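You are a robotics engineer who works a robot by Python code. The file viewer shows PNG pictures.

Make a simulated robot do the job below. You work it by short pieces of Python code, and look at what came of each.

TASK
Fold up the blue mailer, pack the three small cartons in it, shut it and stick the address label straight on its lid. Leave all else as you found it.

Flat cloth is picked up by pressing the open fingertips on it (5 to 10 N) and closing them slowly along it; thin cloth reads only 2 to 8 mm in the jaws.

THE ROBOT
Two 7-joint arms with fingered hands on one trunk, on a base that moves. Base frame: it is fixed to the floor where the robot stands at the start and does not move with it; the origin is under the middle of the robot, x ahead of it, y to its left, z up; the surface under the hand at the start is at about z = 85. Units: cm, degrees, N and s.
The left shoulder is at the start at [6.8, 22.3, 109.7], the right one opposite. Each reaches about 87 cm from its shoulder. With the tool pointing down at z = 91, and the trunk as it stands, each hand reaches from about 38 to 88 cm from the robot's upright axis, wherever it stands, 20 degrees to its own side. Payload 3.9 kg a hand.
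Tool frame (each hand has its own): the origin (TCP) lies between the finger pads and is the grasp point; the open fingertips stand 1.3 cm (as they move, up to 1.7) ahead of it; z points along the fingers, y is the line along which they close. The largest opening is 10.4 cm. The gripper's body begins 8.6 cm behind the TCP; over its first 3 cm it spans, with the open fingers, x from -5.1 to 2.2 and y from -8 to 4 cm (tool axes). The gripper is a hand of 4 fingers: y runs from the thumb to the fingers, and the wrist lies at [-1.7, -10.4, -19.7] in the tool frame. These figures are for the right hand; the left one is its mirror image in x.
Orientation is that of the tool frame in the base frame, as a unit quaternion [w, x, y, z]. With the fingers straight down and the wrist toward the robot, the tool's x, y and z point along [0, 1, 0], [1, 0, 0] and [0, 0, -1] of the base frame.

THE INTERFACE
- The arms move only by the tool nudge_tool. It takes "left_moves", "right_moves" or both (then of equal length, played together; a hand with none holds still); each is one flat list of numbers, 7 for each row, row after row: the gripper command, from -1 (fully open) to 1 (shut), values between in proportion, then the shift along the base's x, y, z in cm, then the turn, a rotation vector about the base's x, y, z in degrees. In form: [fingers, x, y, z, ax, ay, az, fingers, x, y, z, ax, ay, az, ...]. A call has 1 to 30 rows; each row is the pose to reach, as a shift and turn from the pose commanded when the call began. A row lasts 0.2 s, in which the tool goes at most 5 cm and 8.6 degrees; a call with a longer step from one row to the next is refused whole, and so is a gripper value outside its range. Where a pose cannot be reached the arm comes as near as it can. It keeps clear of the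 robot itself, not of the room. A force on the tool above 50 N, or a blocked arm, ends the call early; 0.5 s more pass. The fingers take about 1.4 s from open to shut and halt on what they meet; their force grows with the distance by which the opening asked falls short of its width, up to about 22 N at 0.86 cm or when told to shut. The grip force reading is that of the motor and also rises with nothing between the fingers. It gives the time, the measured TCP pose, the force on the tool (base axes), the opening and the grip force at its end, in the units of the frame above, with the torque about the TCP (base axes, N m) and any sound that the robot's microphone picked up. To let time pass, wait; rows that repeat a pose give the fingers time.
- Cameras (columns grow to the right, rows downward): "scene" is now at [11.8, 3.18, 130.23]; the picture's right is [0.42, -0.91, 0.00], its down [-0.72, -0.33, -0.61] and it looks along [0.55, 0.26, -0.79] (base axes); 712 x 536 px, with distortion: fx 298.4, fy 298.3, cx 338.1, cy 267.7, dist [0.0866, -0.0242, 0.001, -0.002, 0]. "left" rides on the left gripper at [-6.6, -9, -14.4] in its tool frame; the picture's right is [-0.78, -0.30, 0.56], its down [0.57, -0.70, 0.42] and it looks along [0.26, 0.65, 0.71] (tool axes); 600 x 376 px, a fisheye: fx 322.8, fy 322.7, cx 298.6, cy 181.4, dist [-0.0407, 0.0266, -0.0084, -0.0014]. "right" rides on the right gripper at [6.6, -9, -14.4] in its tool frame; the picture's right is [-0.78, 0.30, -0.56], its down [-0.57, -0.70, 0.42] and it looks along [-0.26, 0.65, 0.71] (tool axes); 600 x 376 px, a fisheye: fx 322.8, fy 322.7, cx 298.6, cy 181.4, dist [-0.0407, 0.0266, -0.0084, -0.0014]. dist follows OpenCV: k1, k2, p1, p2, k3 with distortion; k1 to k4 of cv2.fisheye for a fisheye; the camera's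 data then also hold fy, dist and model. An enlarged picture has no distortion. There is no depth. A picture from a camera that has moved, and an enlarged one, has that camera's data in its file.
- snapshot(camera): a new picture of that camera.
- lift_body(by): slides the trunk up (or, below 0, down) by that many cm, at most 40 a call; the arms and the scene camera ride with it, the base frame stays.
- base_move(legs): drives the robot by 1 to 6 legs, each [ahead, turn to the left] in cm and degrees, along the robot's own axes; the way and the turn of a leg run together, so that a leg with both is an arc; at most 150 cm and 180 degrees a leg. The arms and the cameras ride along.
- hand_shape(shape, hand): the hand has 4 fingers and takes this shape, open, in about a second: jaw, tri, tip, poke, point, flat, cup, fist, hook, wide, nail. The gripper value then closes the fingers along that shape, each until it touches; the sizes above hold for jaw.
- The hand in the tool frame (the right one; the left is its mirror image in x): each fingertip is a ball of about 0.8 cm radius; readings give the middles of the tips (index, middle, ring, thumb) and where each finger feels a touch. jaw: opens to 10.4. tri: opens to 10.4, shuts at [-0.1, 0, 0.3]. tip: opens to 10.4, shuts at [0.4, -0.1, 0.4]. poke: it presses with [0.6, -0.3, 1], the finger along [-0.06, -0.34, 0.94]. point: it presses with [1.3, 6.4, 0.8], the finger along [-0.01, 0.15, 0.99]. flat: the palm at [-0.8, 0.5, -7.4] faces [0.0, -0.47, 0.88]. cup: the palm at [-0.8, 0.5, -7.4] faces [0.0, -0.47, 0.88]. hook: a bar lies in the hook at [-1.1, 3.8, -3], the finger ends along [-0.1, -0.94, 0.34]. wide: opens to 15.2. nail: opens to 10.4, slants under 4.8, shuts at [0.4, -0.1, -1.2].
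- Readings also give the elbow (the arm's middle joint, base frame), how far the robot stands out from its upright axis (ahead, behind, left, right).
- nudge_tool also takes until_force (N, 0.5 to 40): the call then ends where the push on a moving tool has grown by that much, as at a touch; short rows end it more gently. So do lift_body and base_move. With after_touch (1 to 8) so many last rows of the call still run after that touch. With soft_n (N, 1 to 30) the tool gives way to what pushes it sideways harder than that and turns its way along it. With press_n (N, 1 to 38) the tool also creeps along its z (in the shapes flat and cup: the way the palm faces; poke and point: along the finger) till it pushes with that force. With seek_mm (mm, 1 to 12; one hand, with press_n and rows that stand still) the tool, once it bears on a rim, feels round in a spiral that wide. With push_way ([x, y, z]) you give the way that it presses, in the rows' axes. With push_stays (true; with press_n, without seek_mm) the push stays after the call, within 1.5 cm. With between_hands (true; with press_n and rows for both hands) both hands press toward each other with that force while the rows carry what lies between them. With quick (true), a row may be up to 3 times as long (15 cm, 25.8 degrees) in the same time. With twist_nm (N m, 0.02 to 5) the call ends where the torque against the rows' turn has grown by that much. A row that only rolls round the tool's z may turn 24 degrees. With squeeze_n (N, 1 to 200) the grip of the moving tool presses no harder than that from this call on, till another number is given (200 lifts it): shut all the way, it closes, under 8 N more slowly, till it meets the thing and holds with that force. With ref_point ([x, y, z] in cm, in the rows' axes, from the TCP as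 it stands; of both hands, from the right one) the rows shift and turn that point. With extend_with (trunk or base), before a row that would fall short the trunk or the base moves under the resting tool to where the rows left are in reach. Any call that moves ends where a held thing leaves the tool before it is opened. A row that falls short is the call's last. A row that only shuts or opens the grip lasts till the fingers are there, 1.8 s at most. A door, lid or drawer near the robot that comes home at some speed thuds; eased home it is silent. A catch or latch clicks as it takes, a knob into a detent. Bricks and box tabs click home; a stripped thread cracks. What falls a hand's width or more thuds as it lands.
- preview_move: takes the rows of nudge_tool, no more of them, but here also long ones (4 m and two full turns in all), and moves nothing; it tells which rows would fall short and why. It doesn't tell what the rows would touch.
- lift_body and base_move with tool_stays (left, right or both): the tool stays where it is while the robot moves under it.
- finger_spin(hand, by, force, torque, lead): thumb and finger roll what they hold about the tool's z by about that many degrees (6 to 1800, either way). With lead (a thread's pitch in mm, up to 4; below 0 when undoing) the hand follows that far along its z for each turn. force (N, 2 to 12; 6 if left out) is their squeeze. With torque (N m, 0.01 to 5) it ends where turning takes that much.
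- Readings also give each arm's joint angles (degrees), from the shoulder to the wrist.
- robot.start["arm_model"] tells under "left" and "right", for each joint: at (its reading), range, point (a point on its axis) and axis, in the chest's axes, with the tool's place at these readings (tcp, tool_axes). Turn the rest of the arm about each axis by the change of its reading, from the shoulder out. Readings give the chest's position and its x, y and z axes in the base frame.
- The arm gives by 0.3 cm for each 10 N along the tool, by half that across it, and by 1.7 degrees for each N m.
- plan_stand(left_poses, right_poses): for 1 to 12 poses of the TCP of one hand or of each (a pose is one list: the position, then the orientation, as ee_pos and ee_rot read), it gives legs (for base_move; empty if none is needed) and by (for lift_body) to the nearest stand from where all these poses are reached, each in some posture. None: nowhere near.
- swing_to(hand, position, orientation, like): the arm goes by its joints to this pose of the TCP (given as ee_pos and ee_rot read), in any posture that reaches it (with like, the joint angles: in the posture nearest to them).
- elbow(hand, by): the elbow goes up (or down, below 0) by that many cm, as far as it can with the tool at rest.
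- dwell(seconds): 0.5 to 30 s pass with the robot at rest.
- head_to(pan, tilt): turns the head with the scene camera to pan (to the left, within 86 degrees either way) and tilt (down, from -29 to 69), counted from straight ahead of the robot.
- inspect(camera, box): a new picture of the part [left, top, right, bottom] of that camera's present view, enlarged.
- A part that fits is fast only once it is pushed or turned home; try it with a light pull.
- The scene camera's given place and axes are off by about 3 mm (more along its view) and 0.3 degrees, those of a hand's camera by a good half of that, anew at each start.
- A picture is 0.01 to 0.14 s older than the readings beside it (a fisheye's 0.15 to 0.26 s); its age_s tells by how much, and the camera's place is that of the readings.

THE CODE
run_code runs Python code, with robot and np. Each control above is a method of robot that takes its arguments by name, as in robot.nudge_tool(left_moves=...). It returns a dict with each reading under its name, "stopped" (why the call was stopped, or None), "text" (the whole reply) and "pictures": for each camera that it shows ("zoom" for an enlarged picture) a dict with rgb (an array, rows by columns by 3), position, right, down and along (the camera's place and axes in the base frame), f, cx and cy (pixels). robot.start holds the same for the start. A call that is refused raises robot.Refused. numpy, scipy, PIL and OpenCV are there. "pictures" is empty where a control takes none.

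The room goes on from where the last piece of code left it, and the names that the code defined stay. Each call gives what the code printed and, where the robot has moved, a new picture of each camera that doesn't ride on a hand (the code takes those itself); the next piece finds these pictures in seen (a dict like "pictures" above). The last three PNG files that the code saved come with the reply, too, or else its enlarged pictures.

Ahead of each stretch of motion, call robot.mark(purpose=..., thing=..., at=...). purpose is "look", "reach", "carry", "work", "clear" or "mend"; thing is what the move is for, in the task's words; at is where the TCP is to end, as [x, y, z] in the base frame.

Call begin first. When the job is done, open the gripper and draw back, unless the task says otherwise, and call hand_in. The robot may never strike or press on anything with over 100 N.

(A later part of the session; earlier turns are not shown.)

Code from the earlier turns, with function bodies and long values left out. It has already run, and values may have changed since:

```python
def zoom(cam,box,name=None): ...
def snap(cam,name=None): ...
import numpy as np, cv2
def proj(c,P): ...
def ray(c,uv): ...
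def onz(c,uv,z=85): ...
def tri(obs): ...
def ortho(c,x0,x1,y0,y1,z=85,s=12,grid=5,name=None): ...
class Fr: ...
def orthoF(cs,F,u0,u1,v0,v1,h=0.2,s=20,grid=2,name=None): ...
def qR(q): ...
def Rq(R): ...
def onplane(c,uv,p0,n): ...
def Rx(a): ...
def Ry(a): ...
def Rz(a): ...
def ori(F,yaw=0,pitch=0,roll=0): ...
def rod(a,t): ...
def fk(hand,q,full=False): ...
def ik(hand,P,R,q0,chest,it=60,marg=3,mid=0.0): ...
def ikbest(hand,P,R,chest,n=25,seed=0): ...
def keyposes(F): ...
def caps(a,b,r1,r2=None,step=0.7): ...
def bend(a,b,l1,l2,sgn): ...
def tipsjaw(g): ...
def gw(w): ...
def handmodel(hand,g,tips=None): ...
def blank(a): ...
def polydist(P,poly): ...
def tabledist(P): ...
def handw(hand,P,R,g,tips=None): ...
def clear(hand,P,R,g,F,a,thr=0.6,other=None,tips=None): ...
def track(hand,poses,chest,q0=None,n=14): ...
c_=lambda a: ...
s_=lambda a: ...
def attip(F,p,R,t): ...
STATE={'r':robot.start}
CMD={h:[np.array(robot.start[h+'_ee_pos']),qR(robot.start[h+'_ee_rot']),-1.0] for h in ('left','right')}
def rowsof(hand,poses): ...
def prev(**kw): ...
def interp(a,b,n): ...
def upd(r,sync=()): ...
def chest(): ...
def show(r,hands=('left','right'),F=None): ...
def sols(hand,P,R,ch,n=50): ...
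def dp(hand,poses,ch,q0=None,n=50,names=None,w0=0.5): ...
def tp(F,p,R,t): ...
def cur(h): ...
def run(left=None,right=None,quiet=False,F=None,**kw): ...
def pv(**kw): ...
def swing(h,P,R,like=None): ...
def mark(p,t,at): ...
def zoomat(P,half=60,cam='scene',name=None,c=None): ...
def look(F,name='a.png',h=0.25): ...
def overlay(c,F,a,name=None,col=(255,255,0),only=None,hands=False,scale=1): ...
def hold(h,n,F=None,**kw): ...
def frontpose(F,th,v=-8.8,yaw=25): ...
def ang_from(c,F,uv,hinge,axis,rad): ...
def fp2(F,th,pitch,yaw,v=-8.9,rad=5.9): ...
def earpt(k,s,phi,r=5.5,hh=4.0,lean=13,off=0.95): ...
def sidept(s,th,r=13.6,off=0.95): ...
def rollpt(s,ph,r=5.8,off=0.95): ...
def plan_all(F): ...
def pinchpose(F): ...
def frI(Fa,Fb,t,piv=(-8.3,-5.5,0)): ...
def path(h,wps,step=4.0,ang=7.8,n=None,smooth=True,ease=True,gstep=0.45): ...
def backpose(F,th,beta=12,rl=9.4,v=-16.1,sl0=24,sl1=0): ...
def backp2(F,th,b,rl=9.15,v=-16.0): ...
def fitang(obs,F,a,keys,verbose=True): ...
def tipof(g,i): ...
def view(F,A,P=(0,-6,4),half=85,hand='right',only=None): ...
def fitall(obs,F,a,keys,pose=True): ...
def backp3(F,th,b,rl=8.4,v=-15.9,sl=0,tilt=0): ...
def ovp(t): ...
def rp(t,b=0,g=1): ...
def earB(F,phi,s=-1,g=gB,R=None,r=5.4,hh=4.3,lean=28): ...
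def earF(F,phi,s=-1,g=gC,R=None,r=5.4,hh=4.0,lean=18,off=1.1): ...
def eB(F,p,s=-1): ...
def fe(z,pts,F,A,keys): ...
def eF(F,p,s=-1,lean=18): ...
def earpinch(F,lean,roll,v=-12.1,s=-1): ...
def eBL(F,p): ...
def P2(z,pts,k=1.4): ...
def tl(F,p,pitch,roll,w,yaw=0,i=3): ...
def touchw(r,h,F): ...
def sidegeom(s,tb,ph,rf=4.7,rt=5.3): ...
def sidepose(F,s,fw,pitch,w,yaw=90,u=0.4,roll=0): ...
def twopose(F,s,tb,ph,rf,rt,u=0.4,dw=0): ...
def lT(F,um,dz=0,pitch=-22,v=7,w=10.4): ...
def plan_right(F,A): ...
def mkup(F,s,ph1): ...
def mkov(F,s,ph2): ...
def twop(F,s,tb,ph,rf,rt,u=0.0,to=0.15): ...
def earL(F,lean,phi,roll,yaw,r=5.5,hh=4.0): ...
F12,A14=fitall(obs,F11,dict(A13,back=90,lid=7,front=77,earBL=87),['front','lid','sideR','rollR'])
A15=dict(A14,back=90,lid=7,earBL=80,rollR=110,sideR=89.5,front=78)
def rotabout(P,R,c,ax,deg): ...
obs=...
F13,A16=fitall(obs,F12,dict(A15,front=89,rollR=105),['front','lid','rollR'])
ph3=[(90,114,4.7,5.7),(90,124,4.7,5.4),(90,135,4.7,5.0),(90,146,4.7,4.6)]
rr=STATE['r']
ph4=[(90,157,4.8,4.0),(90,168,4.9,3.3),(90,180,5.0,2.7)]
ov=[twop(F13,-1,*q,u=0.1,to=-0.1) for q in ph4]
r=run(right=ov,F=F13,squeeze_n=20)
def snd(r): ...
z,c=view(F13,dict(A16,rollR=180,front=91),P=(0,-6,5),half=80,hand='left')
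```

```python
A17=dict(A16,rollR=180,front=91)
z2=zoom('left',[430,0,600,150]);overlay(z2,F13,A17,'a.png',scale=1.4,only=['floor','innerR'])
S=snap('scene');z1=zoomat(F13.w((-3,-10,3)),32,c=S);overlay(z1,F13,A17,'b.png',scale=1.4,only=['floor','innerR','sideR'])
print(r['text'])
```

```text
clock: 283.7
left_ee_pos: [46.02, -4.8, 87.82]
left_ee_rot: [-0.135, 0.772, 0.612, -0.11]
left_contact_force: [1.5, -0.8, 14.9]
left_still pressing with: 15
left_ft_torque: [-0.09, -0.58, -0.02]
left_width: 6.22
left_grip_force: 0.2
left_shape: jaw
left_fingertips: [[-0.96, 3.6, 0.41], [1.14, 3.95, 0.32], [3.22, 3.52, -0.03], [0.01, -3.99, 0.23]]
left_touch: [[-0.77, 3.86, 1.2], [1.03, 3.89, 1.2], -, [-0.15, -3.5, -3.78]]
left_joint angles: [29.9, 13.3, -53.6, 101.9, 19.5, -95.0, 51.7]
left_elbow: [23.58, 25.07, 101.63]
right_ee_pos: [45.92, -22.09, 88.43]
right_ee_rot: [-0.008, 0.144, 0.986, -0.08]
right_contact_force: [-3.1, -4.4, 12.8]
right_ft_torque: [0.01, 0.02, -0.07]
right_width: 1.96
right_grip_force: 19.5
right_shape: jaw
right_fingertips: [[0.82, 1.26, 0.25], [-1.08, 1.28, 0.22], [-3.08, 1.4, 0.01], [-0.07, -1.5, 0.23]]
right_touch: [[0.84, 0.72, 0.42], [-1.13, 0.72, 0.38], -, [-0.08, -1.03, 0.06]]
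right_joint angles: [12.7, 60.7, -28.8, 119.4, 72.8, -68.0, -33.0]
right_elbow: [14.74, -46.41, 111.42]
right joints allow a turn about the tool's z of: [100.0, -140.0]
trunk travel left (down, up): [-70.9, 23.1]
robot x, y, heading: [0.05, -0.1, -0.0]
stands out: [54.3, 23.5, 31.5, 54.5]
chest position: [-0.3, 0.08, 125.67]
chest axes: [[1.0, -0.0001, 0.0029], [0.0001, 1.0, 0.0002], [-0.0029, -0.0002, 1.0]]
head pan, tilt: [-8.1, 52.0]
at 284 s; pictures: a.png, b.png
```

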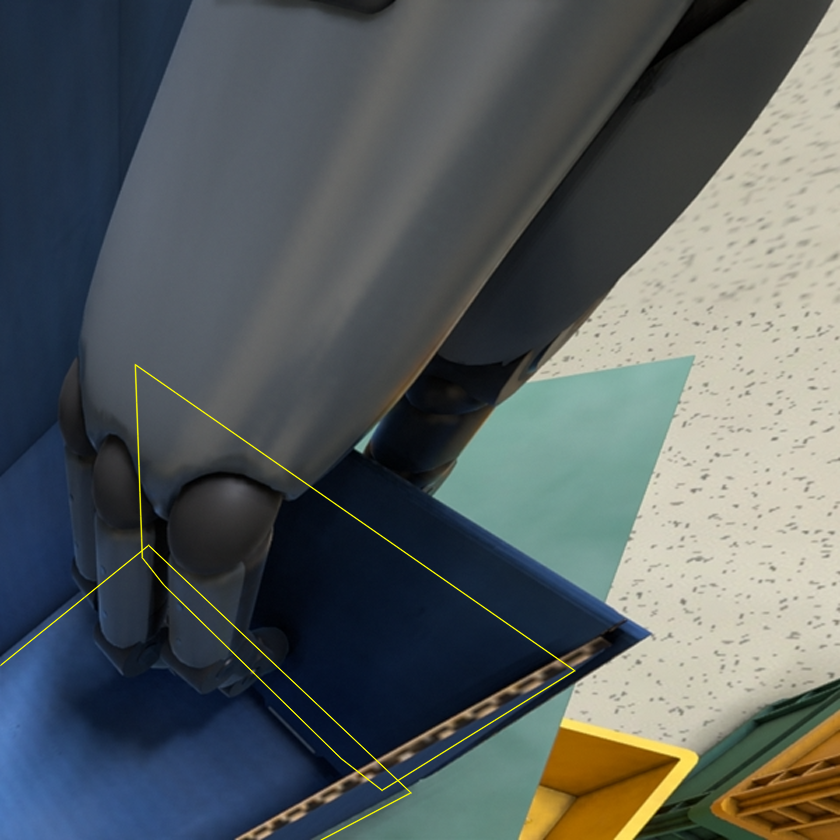

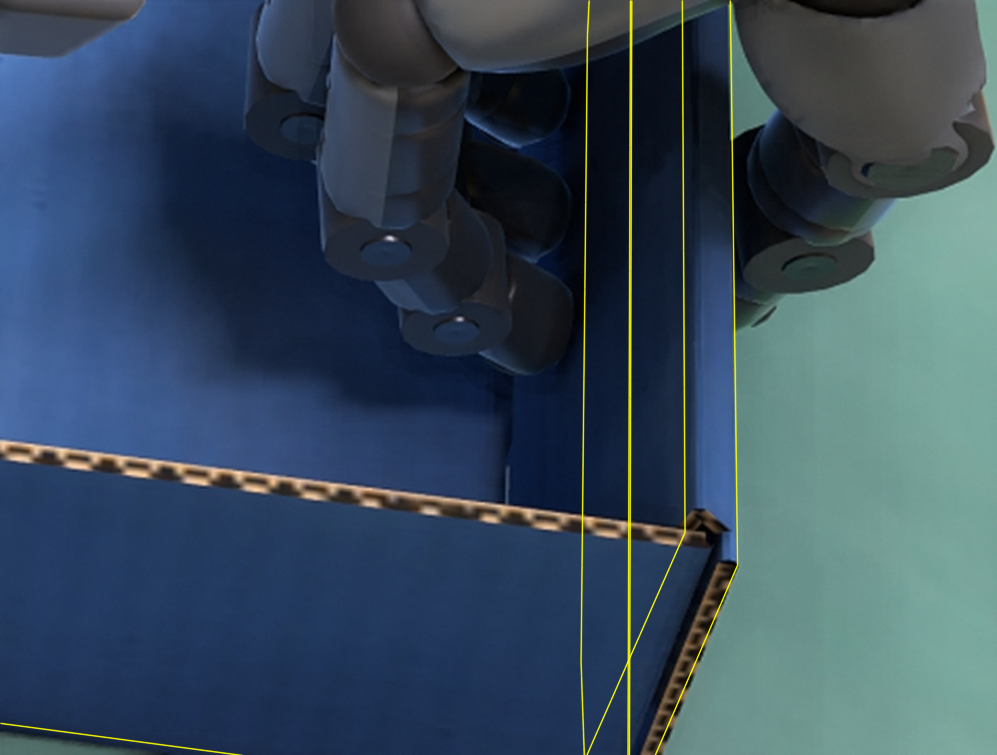

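```python
Pr,Rr,gr=cur('right')
r=run(right=[(Pr+F13.R@[0,-0.1,0.3],Rr,1.0),(Pr+F13.R@[0,-0.2,0.6],Rr,1.0),(Pr+F13.R@[0,-0.2,0.6],Rr,1.0),(Pr+F13.R@[0,-0.2,0.6],Rr,1.0)],F=F13,squeeze_n=200)
snd(r);print(r['right_fingertips'])
S=snap('scene');z1=zoomat(F13.w((-3,-10,3)),32,c=S);overlay(z1,F13,A17,'b.png',scale=1.4,only=['floor','innerR','sideR'])
```

```text
t 284.9 stopped None {}
left pos [46.1, -4.86, 87.76] [-5.69  4.82  2.76] err [ 0.1  -0.07 -0.4 ] aerr 0.3 F [0.5, -0.7, 15.9] w 6.21 gf 0.8 q [30, 13, -54, 102, 20, -95, 52] {'left_mean force': [0.03, -0.67, 15.82], 'left_touch': [[-0.8, 3.89, 1.18], [1.26, 3.89, 1.14], None, [-0.13, -3.52, -3.67]]}
right pos [45.76, -22.08, 88.63] [ -1.13 -11.79   3.63] err [-0.08  0.2   0.03] aerr 0.5 F [-0.2, -1.7, 2.8] w 1.52 gf 22.5 q [13, 61, -29, 120, 73, -68, -33] {'right_mean force': [-0.17, -1.15, 2.2], 'right_touch': [[0.73, 0.68, 0.37], [-1.13, 0.7, 0.43], [-3.04, 0.63, 0.16], [-0.11, -0.78, 0.05]]}
[]
[[0.82, 1.26, 0.25], [-1.13, 1.14, 0.14], [-3.07, 1.2, 0.13], [-0.18, -1.42, 0.16]]
at 285 s; pictures: scene, b.png
```

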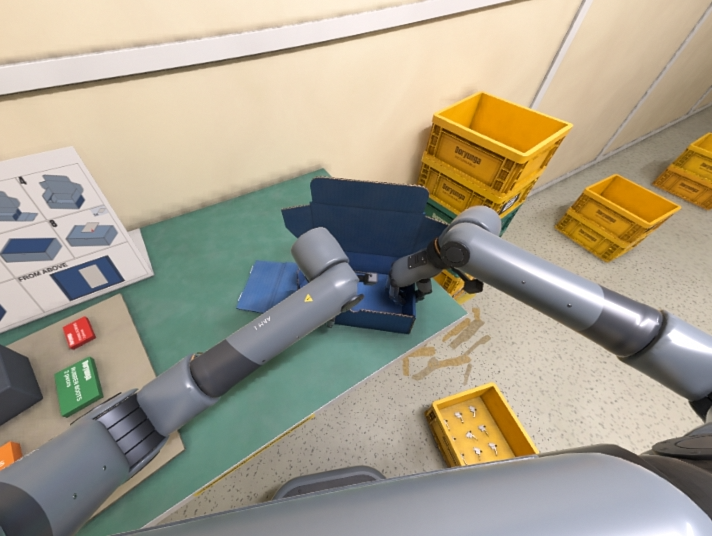

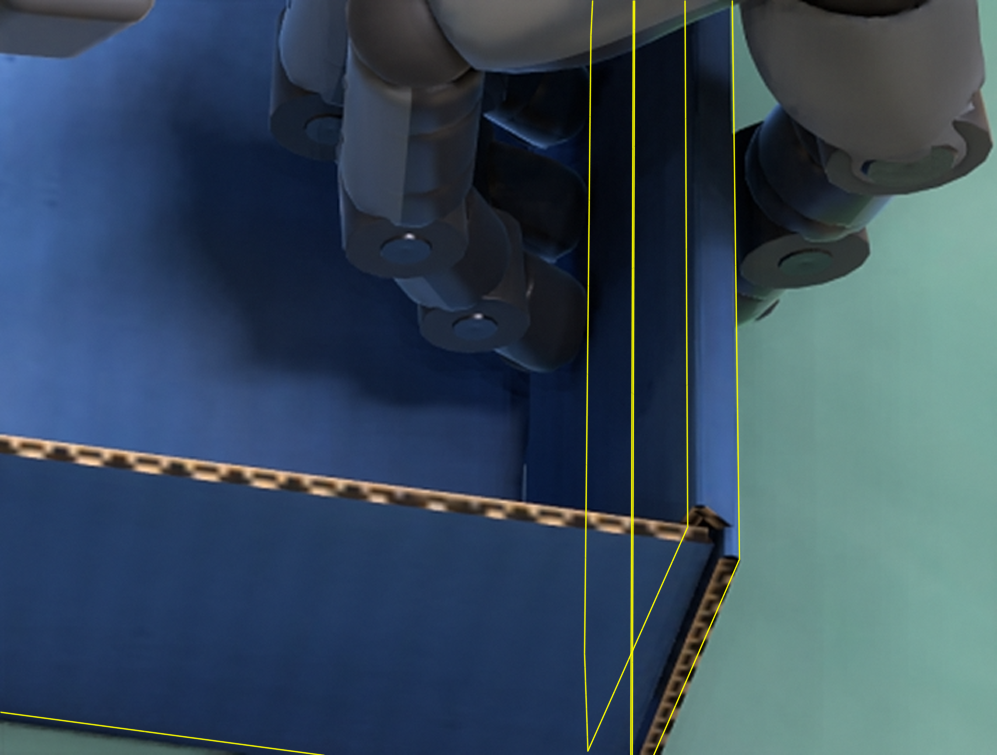

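```python
r=upd(robot.dwell(seconds=10));show(r,F=F13);snd(r);print(r['right_fingertips'])
S=snap('scene');z1=zoomat(F13.w((-3,-10,3)),32,c=S);overlay(z1,F13,A17,'b.png',scale=1.4,only=['floor','innerR','sideR'])
```

```text
t 294.9 stopped None {}
left pos [46.1, -4.86, 87.76] [-5.69  4.82  2.76] err [ 0.1  -0.07 -0.4 ] aerr 0.3 F [0.9, -0.1, 14.6] w 6.21 gf 0.3 q [30, 13, -54, 102, 20, -95, 52] {'left_mean force': [0.18, -0.9, 16.15], 'left_touch': [[-0.85, 3.86, 1.14], [1.18, 3.89, 1.25], None, [-0.13, -3.51, -3.7]]}
right pos [45.77, -22.03, 88.65] [ -1.14 -11.73   3.65] err [-0.07  0.25  0.05] aerr 0.4 F [1.1, 0.2, 3.3] w 1.4 gf 22.6 q [13, 61, -29, 120, 73, -68, -33] {'right_mean force': [0.75, -0.64, 2.86], 'right_touch': [[0.79, 0.65, 0.42], [-1.08, 0.6, 0.51], [-3.01, 0.53, 0.19], [-0.08, -0.97, 0.13]]}
[]
[[0.82, 1.1, 0.3], [-1.1, 1.14, 0.16], [-3.02, 1.11, 0.06], [-0.18, -1.42, 0.16]]
at 295 s; pictures: scene, b.png
```

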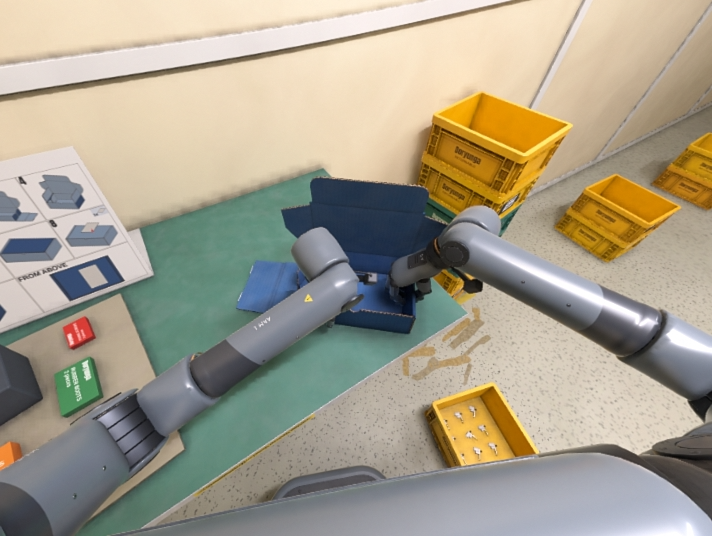

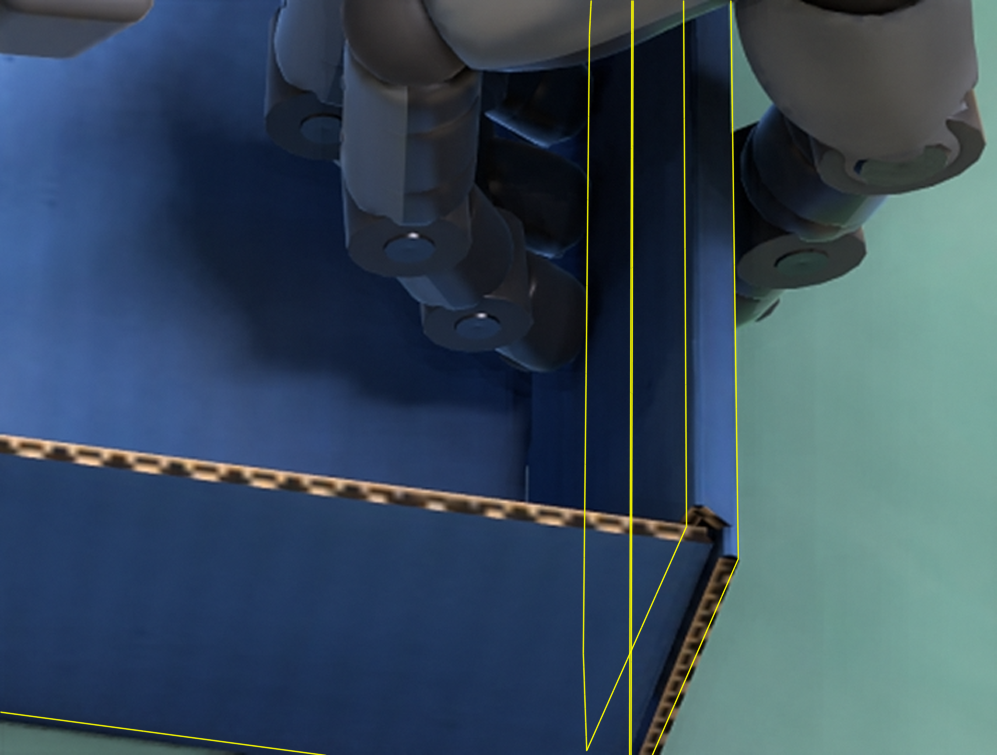

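```python
S=snap('scene');z1=zoomat(F13.w((-7.6,-11.8,7.4)),9,c=S);overlay(z1,F13,A17,'a.png',scale=1.2,only=[])
z2=zoom('left',[480,50,560,130],'b.png')
cR=snap('right');z3=zoomat(F13.w((-7.6,-11.8,7.4)),25,cam='right',c=cR,name='c.png')
```

```text
at 295 s; pictures: a.png, b.png, c.png
```

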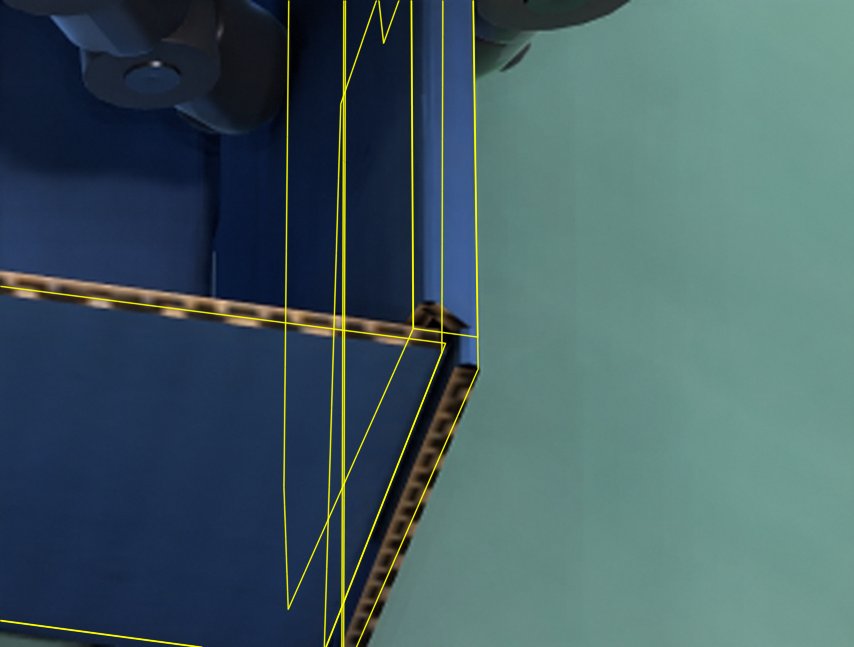

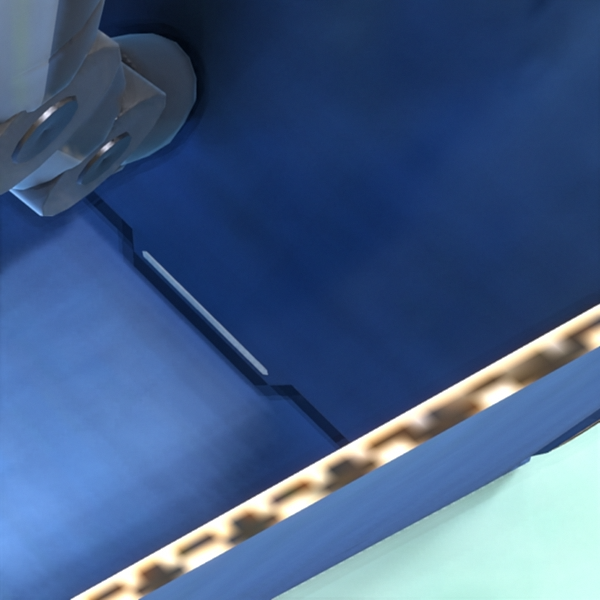

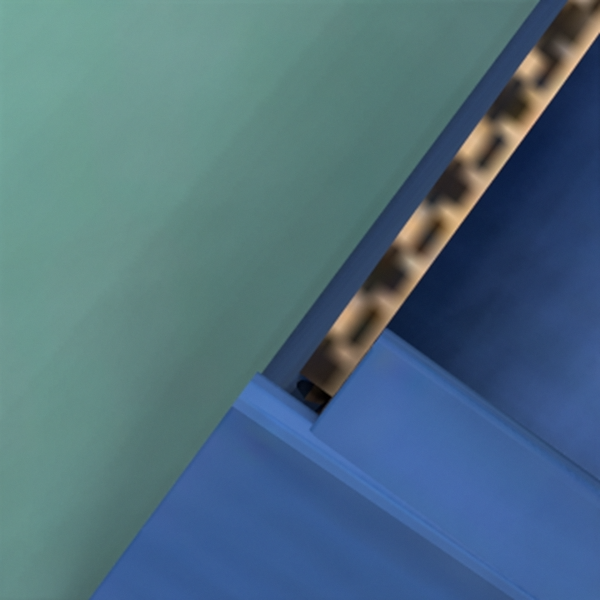

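```python
upd(STATE['r'],('left',));P0,R0,g0=cur('left');CMD['left'][0]=P0-[0,0,0.9]
mark('mend','blue mailer: ease the front wall',P0+[0,0,0.8])
r=run(left=[(P0+F13.R@[0,0,0.0],R0,g0),(P0+F13.R@[0,0,0.6],R0,g0),(P0+F13.R@[-0.1,0,0.8],R0,g0),(P0+F13.R@[-0.1,0,0.8],R0,g0),(P0+F13.R@[-0.1,0,0.8],R0,g0)],F=F13)
snd(r);print(r['right_fingertips'])
S=snap('scene');z1=zoomat(F13.w((-3,-10,3)),32,c=S);overlay(z1,F13,A17,'b.png',scale=1.4,only=['floor','innerR','sideR','front'])
```

```text
t 296.0 stopped stopped in row 4 (left hand): the held thing left the tool; the commanded pose is now the measured one {}
left pos [45.9, -4.49, 88.43] [-5.99  5.12  3.43] err [0. 0. 0.] aerr 0.0 F [0.6, 0.2, -0.6] w 7.35 gf 0.1 q [30, 13, -53, 102, 21, -97, 52] {}
right pos [45.79, -22.06, 88.67] [ -1.11 -11.76   3.67] err [-0.05  0.22  0.07] aerr 0.5 F [-1.5, -0.6, -0.1] w 1.39 gf 22.0 q [13, 61, -28, 120, 73, -69, -33] {'right_touch': [[0.75, 0.66, 0.38], [-0.8, 0.56, 0.54], [-2.98, 0.45, 0.09], [-0.02, -0.96, 0.11]]}
[]
[[0.82, 1.1, 0.3], [-1.1, 1.14, 0.16], [-2.96, 0.93, -0.12], [-0.02, -1.43, 0.22]]
at 296 s; pictures: scene, b.png
```

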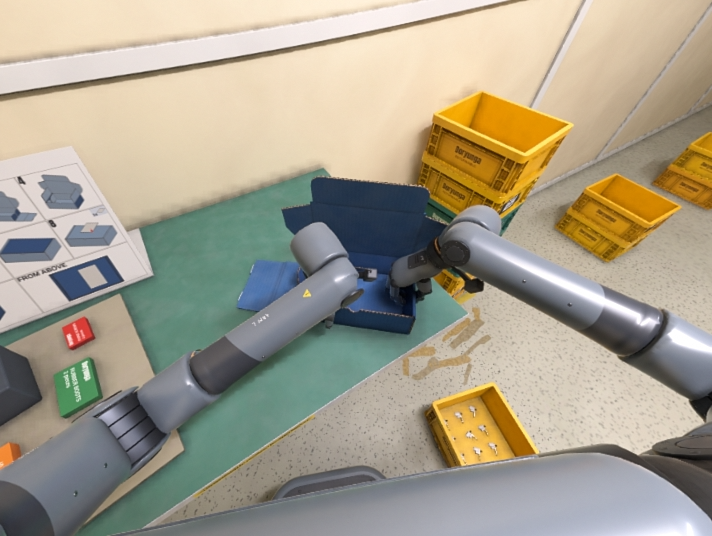

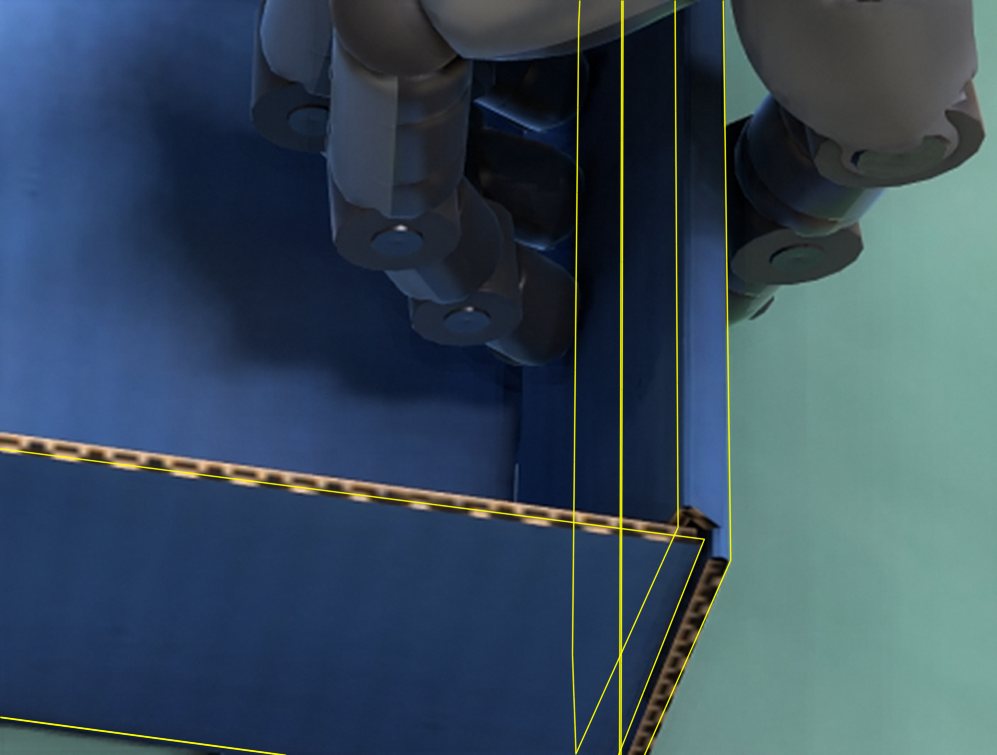

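```python
Pr,Rr,gr=cur('right')
mark('work','blue mailer: right inner wall pressed home',Pr-[0,0,1.2])
dn=[(Pr+F13.R@[0,0.1,-d],Rr,1.0) for d in (0.4,0.8,1.1,1.4,1.6)]
r=run(right=dn,F=F13,until_force=32)
snd(r);print(r['right_fingertips'])
S=snap('scene');z1=zoomat(F13.w((-3,-10,3)),32,c=S);overlay(z1,F13,A17,'b.png',scale=1.4,only=['floor','innerR','sideR','front'])
```

```text
t 297.5 stopped None {}
left pos [45.75, -4.59, 88.55] [-6.1   4.98  3.55] err [-0.15 -0.1   0.12] aerr 0.2 F [0.3, 0.1, -0.1] w 7.38 gf 0.1 q [30, 13, -53, 102, 21, -97, 52] {}
right pos [45.82, -22.31, 88.02] [ -1.01 -11.99   3.02] err [-0.05 -0.13  1.02] aerr 0.8 F [-6.0, -6.9, 22.6] w 1.15 gf 22.7 q [12, 60, -29, 119, 72, -68, -33] {'right_touch': [[0.76, 0.18, 0.18], [-1.09, 0.22, 0.27], None, [-0.1, -0.71, 0.13]]}
[]
[[0.65, 0.74, 0.09], [-1.09, 0.81, 0.19], [-3.02, 0.86, -0.18], [-0.11, -1.35, 0.19]]
at 298 s; pictures: scene, b.png
```

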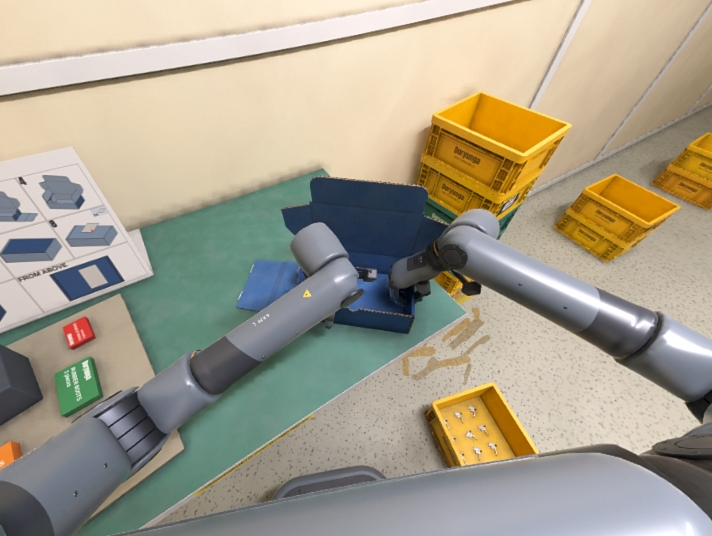

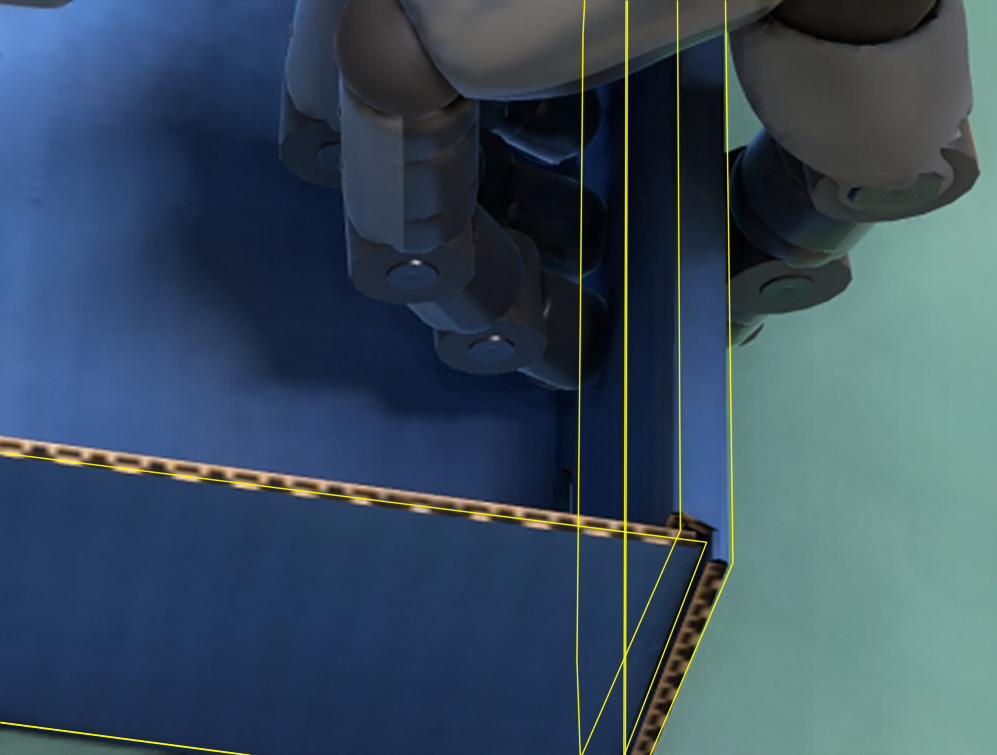

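```python
Pr,Rr,gr=cur('right')
dn=[(Pr+F13.R@[-0.15*k,-0.35*k,-0.8*k],Rr,1.0) for k in (0.3,0.6,0.85,1.0)]
r=run(right=dn,F=F13,until_force=17)
snd(r);print(r['right_fingertips'])
S=snap('scene');z1=zoomat(F13.w((-3,-10,3)),32,c=S);overlay(z1,F13,A17,'b.png',scale=1.4,only=['floor','innerR','sideR','front'])
```

```text
t 298.6 stopped None {}
left pos [45.78, -4.55, 88.46] [-6.09  5.03  3.46] err [-0.12 -0.06  0.03] aerr 0.2 F [-0.1, 0.0, 1.0] w 7.38 gf 0.1 q [30, 13, -53, 102, 21, -97, 52] {}
right pos [45.8, -22.29, 87.5] [ -1.04 -11.98   2.5 ] err [0.18 0.19 1.3 ] aerr 1.0 F [-1.7, -4.0, 25.3] w 1.14 gf 22.4 q [12, 60, -29, 119, 72, -67, -34] {'right_touch': [[0.75, 0.29, 0.17], [-1.08, 0.19, 0.22], None, [-0.05, -0.7, 0.1]]}
[]
[[0.65, 0.74, 0.09], [-1.09, 0.81, 0.19], [-3.02, 0.86, -0.18], [-0.12, -1.17, 0.21]]
at 299 s; pictures: scene, b.png
```

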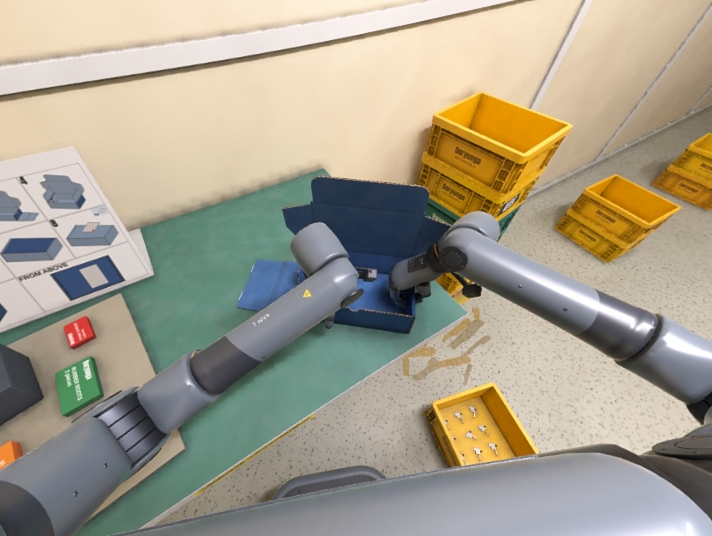

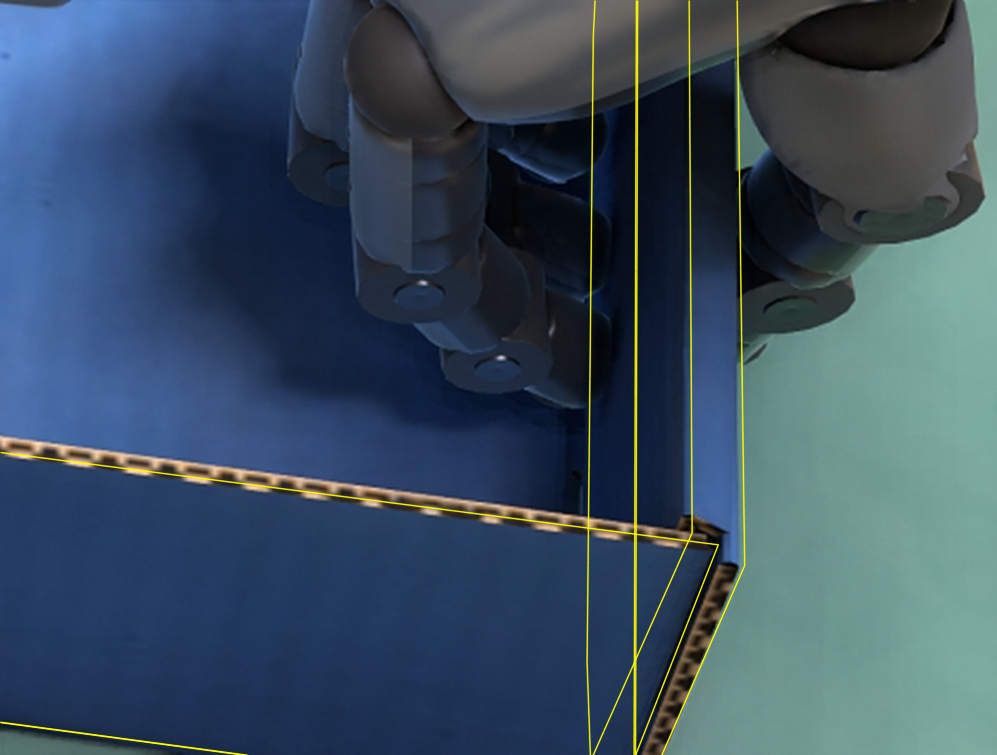

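```python
print(list(r.keys()))
z2=zoom('left',[480,50,560,130],'a.png')
S=snap('scene');z1=zoomat(F13.w((-7.6,-11.8,7.4)),9,c=S);overlay(z1,F13,A17,'b.png',scale=1.2,only=['spineR'])
z3=zoom('left',[420,0,500,80],'c.png')
```

```text
['stopped', 'text', 'clock', 'left_ee_pos', 'left_ee_rot', 'left_contact_force', 'left_ft_torque', 'left_width', 'left_grip_force', 'left_shape', 'left_fingertips', 'left_joint angles', 'left_elbow', 'right_ee_pos', 'right_ee_rot', 'right_contact_force', 'right_ft_torque', 'right_width', 'right_grip_force', 'right_shape', 'right_fingertips', 'right_touch', 'right_joint angles', 'right_elbow', "right joints allow a turn about the tool's z of", 'trunk travel left (down, up)', 'robot x, y, heading', 'stands out', 'chest position', 'chest axes', 'head pan, tilt', 'pictures']
at 299 s; pictures: a.png, b.png, c.png
```

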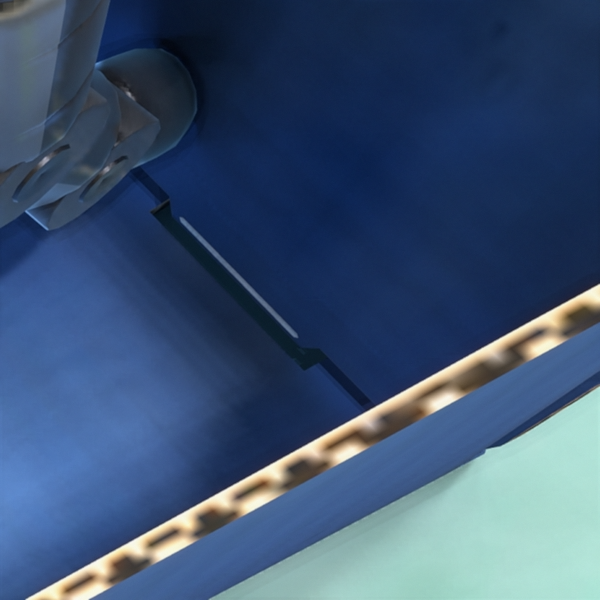

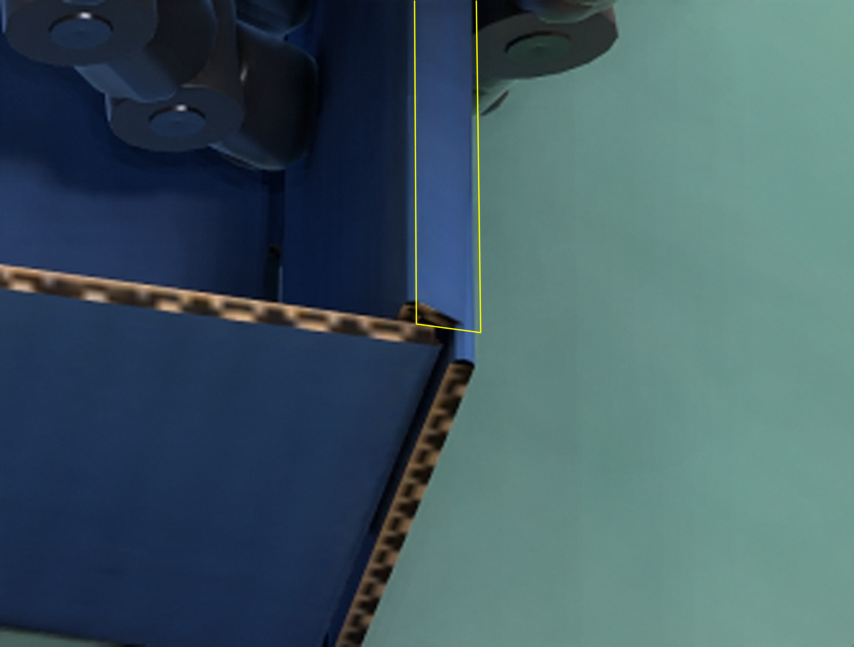

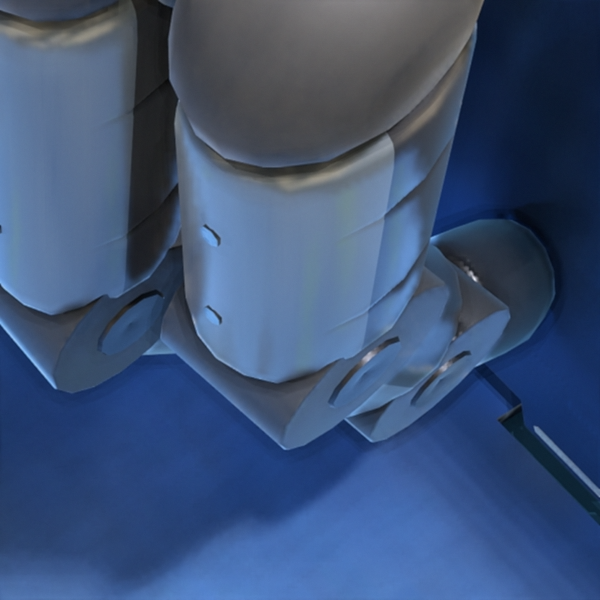

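```python
cR=snap('right','a.png');z3=zoomat(F13.w((-7.6,-11.8,7.4)),20,cam='right',c=cR,name='b.png')
print(np.round(F13.l(np.array(cR['position'])),2))
z4=zoomat(F13.w((7.6,-11.8,7.4)),30,cam='right',c=cR,name='c.png')
```

```text
[ -7.85 -18.42  18.02]
at 299 s; pictures: a.png, b.png, c.png
```

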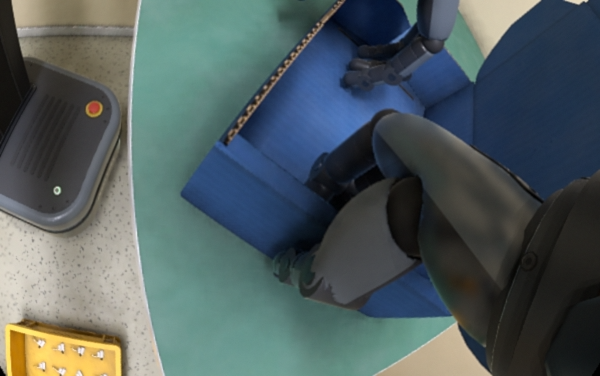

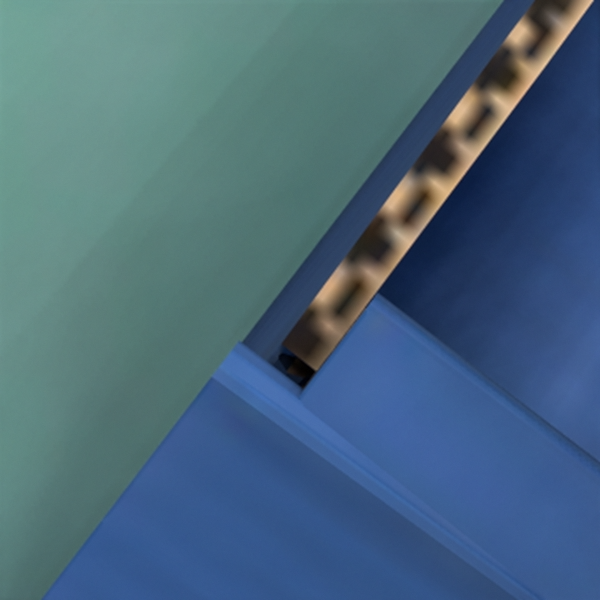

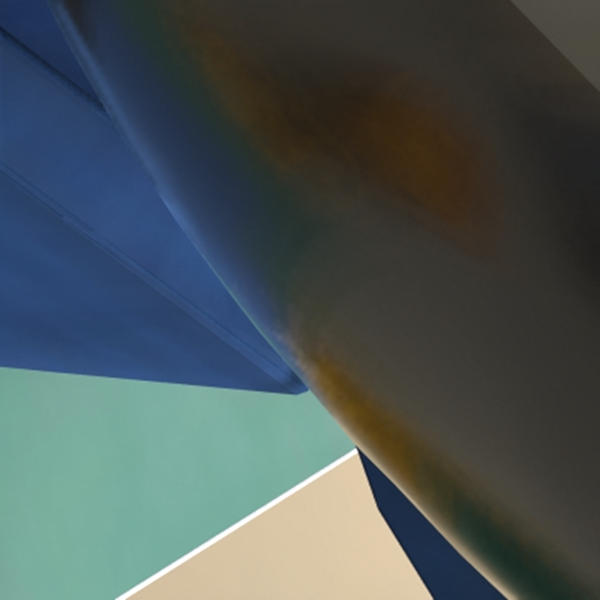

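```python
rr=STATE['r'];upd(rr,('left',))
othR=handw('right',np.array(rr['right_ee_pos']),qR(rr['right_ee_rot']),0.8)
ti=np.array(rr['left_fingertips'][0]);print(ti,tipof(CMD['left'][2],0))
A18=dict(A17,front=91,earFR=90,earBR=90,sideR=90.3,earBL=78)
gl=CMD['left'][2]
for yaw,pit in ((0,8),(-10,12),(-10,18)):
    Rq_=ori(F13,yaw,pit,0);Pq=attip(F13,(-6.2,-11.72,8.9),Rq_,ti)
    print(yaw,pit,np.round(F13.l(Pq),2),clear('left',Pq,Rq_,gl,F13,A18,1.2,other=othR))
Rq_=ori(F13,-8,14,0);Pq=attip(F13,(-6.3,-11.72,9.0),Rq_,ti)
Pl,Rl,_=cur('left')
wp=[(Pl+F13.R@[-0.3,0,4],Rl,gl),(F13.w((-8,3,10)),ori(F13,2,-14,0),gl),(Pq+F13.R@[-0.5,4,2.2],ori(F13,-6,8,0),gl),(Pq+[0,0,1],Rq_,gl),(Pq,Rq_,gl)]
Lp=path('left',wp)
for p in Lp: print(np.round(F13.l(p[0]),1),clear('left',*p,F13,A18,0.9,other=othR))
pv(left=Lp)
```

```text
[-1.11  4.4   0.37] [1.05096154 4.37980769 0.32980769]
0 8 [-10.61 -10.61   8.65] ['earFR/index 1.0', 'sideR/index 0.7', 'spineR/index 0.7', 'innerR/index 0.7', 'HANDS indexP/palm 1.4']
-10 12 [-10.32  -9.87   8.35] ['earFR/index 1.0', 'sideR/index 0.7', 'spineR/index 0.7', 'innerR/index 0.7', 'HANDS ringM/palm 1.0']
-10 18 [-10.24  -9.88   7.89] ['earFR/index 1.0', 'sideR/index 0.7', 'spineR/index 0.7', 'innerR/index 0.7', 'HANDS ringM/palm 1.2']
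[-6.2  5.1  6.2] []
[-7.5  3.7  9.6] []
[-9.1  0.9 10.2] []
[-10.4  -2.3  10.4] []
[-11.   -5.9  10.5] ['HANDS index/palm 2.3']
[-10.5  -9.6   9.7] ['HANDS middleM/palm 1.5']
[-10.5 -10.    8.3] ['sideR/index 0.8', 'spineR/index 0.8', 'innerR/index 0.8', 'HANDS ringM/palm 1.3']
left 7 ['every row is in reach']
at 299 s; pictures: scene
```

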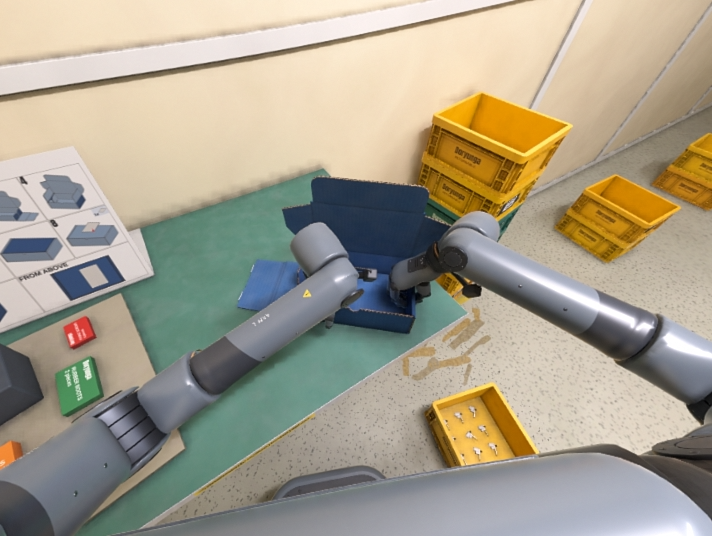

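```python
Rq_=ori(F13,-4,15,0);Pq=attip(F13,(-6.4,-11.72,9.0),Rq_,ti)
wp=[(Pl+F13.R@[-0.3,0,4],Rl,gl),(F13.w((-8,3,10)),ori(F13,2,-14,0),gl),(Pq+F13.R@[-0.7,4,2.2],ori(F13,-3,9,0),gl),(Pq+[0,0,1],Rq_,gl),(Pq,Rq_,gl)]
Lp=path('left',wp,step=3.2)
print([clear('left',*p,F13,A18,0.5,other=othR) for p in Lp[-3:]])
mark('reach','blue mailer: top of the right wall',Pq)
r=run(left=Lp,F=F13)
S=snap('scene');z1=zoomat(F13.w((-6,-11,7)),32,c=S);overlay(z1,F13,A17,'b.png',scale=1.2,only=['spineR'])
cR=snap('right');z3=zoomat(F13.w((-6.4,-11.8,8)),45,cam='right',c=cR,name='a.png')
print(np.round(F13.l(np.array(r['left_ee_pos'])+np.array(r['left_fingertips'])@qR(r['left_ee_rot']).T),2))
```

```text
[['HANDS indexM/palm 2.4'], ['HANDS middleM/palm 1.7'], ['HANDS ringM/palm 1.7']]
t 300.6 stopped None {}
left pos [37.06, -17.83, 93.28] [-10.68 -10.18   8.28] err [0.01 0.13 0.06] aerr 0.3 F [0.3, -0.5, 0.8] w 7.39 gf 0.1 q [30, 8, -82, 110, -20, -87, 73] {}
right pos [45.76, -22.35, 87.43] [ -1.06 -12.04   2.43] err [0.14 0.13 1.23] aerr 0.9 F [-0.9, -1.9, 23.1] w 1.16 gf 21.8 q [12, 60, -29, 119, 72, -67, -34] {'right_touch': [[0.8, 0.3, 0.2], [-1.0, 0.33, 0.28], None, [-0.03, -0.72, 0.13]]}
[[ -6.43 -11.6    9.07]
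 [ -6.17  -9.43   9.05]
 [ -6.21  -7.16   9.47]
 [-14.93  -9.87   6.79]]
at 301 s; pictures: scene, b.png, a.png
```

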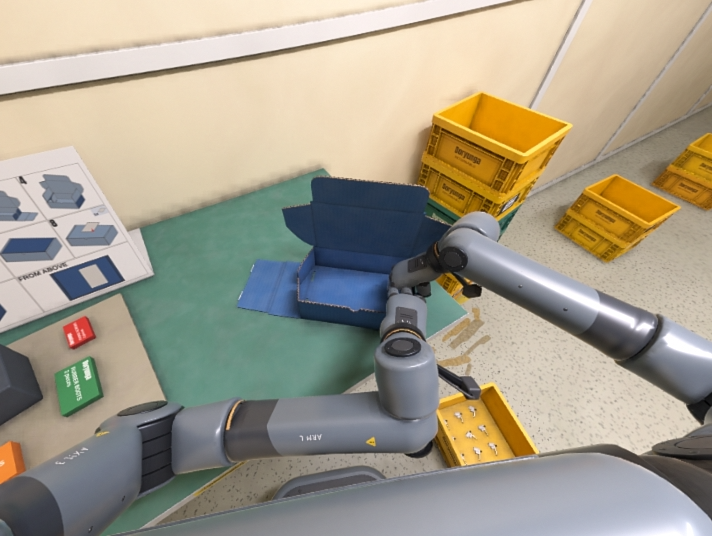

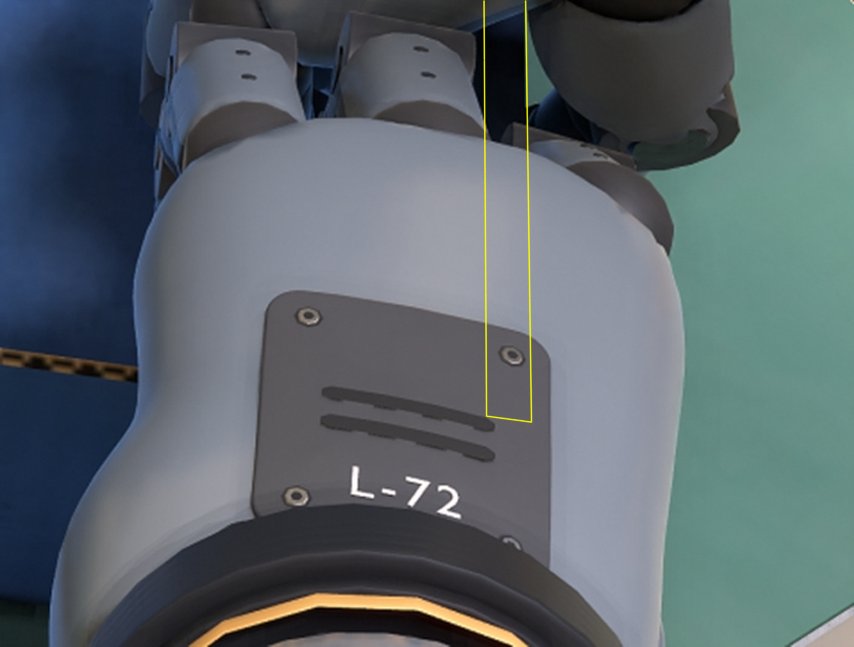

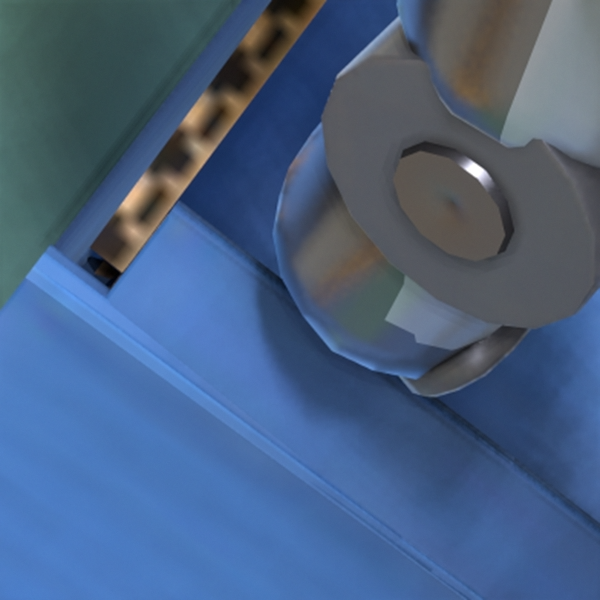

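```python
P0,R0,g0=cur('left')
mark('work','blue mailer: right wall top pressed down',P0-[0,0,0.7])
r=run(left=[(P0+F13.R@[0,-0.1,-0.35],R0,g0)]*6,press_n=24,push_way=[0,0,-1],F=F13)
snd(r);print([k for k in r.keys() if k not in rr.keys()])
print(np.round(F13.l(np.array(r['left_ee_pos'])+np.array(r['left_fingertips'])@qR(r['left_ee_rot']).T),2))
cR=snap('right');z3=zoomat(F13.w((-6.4,-11.8,8)),45,cam='right',c=cR,name='a.png')
```

```text
t 302.3 stopped None {'heard': 'click, click'}
left pos [36.8, -18.12, 92.22] [-10.85 -10.53   7.22] err [0. 0. 0.] aerr 0.0 F [-4.1, 5.4, 19.8] w 7.45 gf 0.0 q [29, 10, -84, 108, -24, -84, 76] {'left_mean force': [-3.89, 5.07, 17.22], 'left_touch': [[-1.17, 4.99, 1.09], None, None, None]}
right pos [45.8, -22.4, 87.34] [ -1.   -12.08   2.34] err [0.18 0.08 1.14] aerr 1.0 F [2.0, -5.5, 18.6] w 1.12 gf 22.2 q [12, 60, -30, 118, 72, -67, -34] {'right_mean force': [1.06, -5.61, 19.85], 'right_touch': [[0.83, 0.29, 0.2], [-1.1, 0.35, 0.33], None, [-0.14, -0.69, -0.03]]}
['heard: click, click']
['left_mean force', 'left_touch', 'right_mean force', "left joints allow a turn about the tool's z of", 'heard']
[[ -6.27 -11.95   8.29]
 [ -6.38  -9.77   8.17]
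 [ -6.44  -7.5    8.55]
 [-15.03 -10.25   5.54]]
at 302 s; pictures: scene, a.png
```

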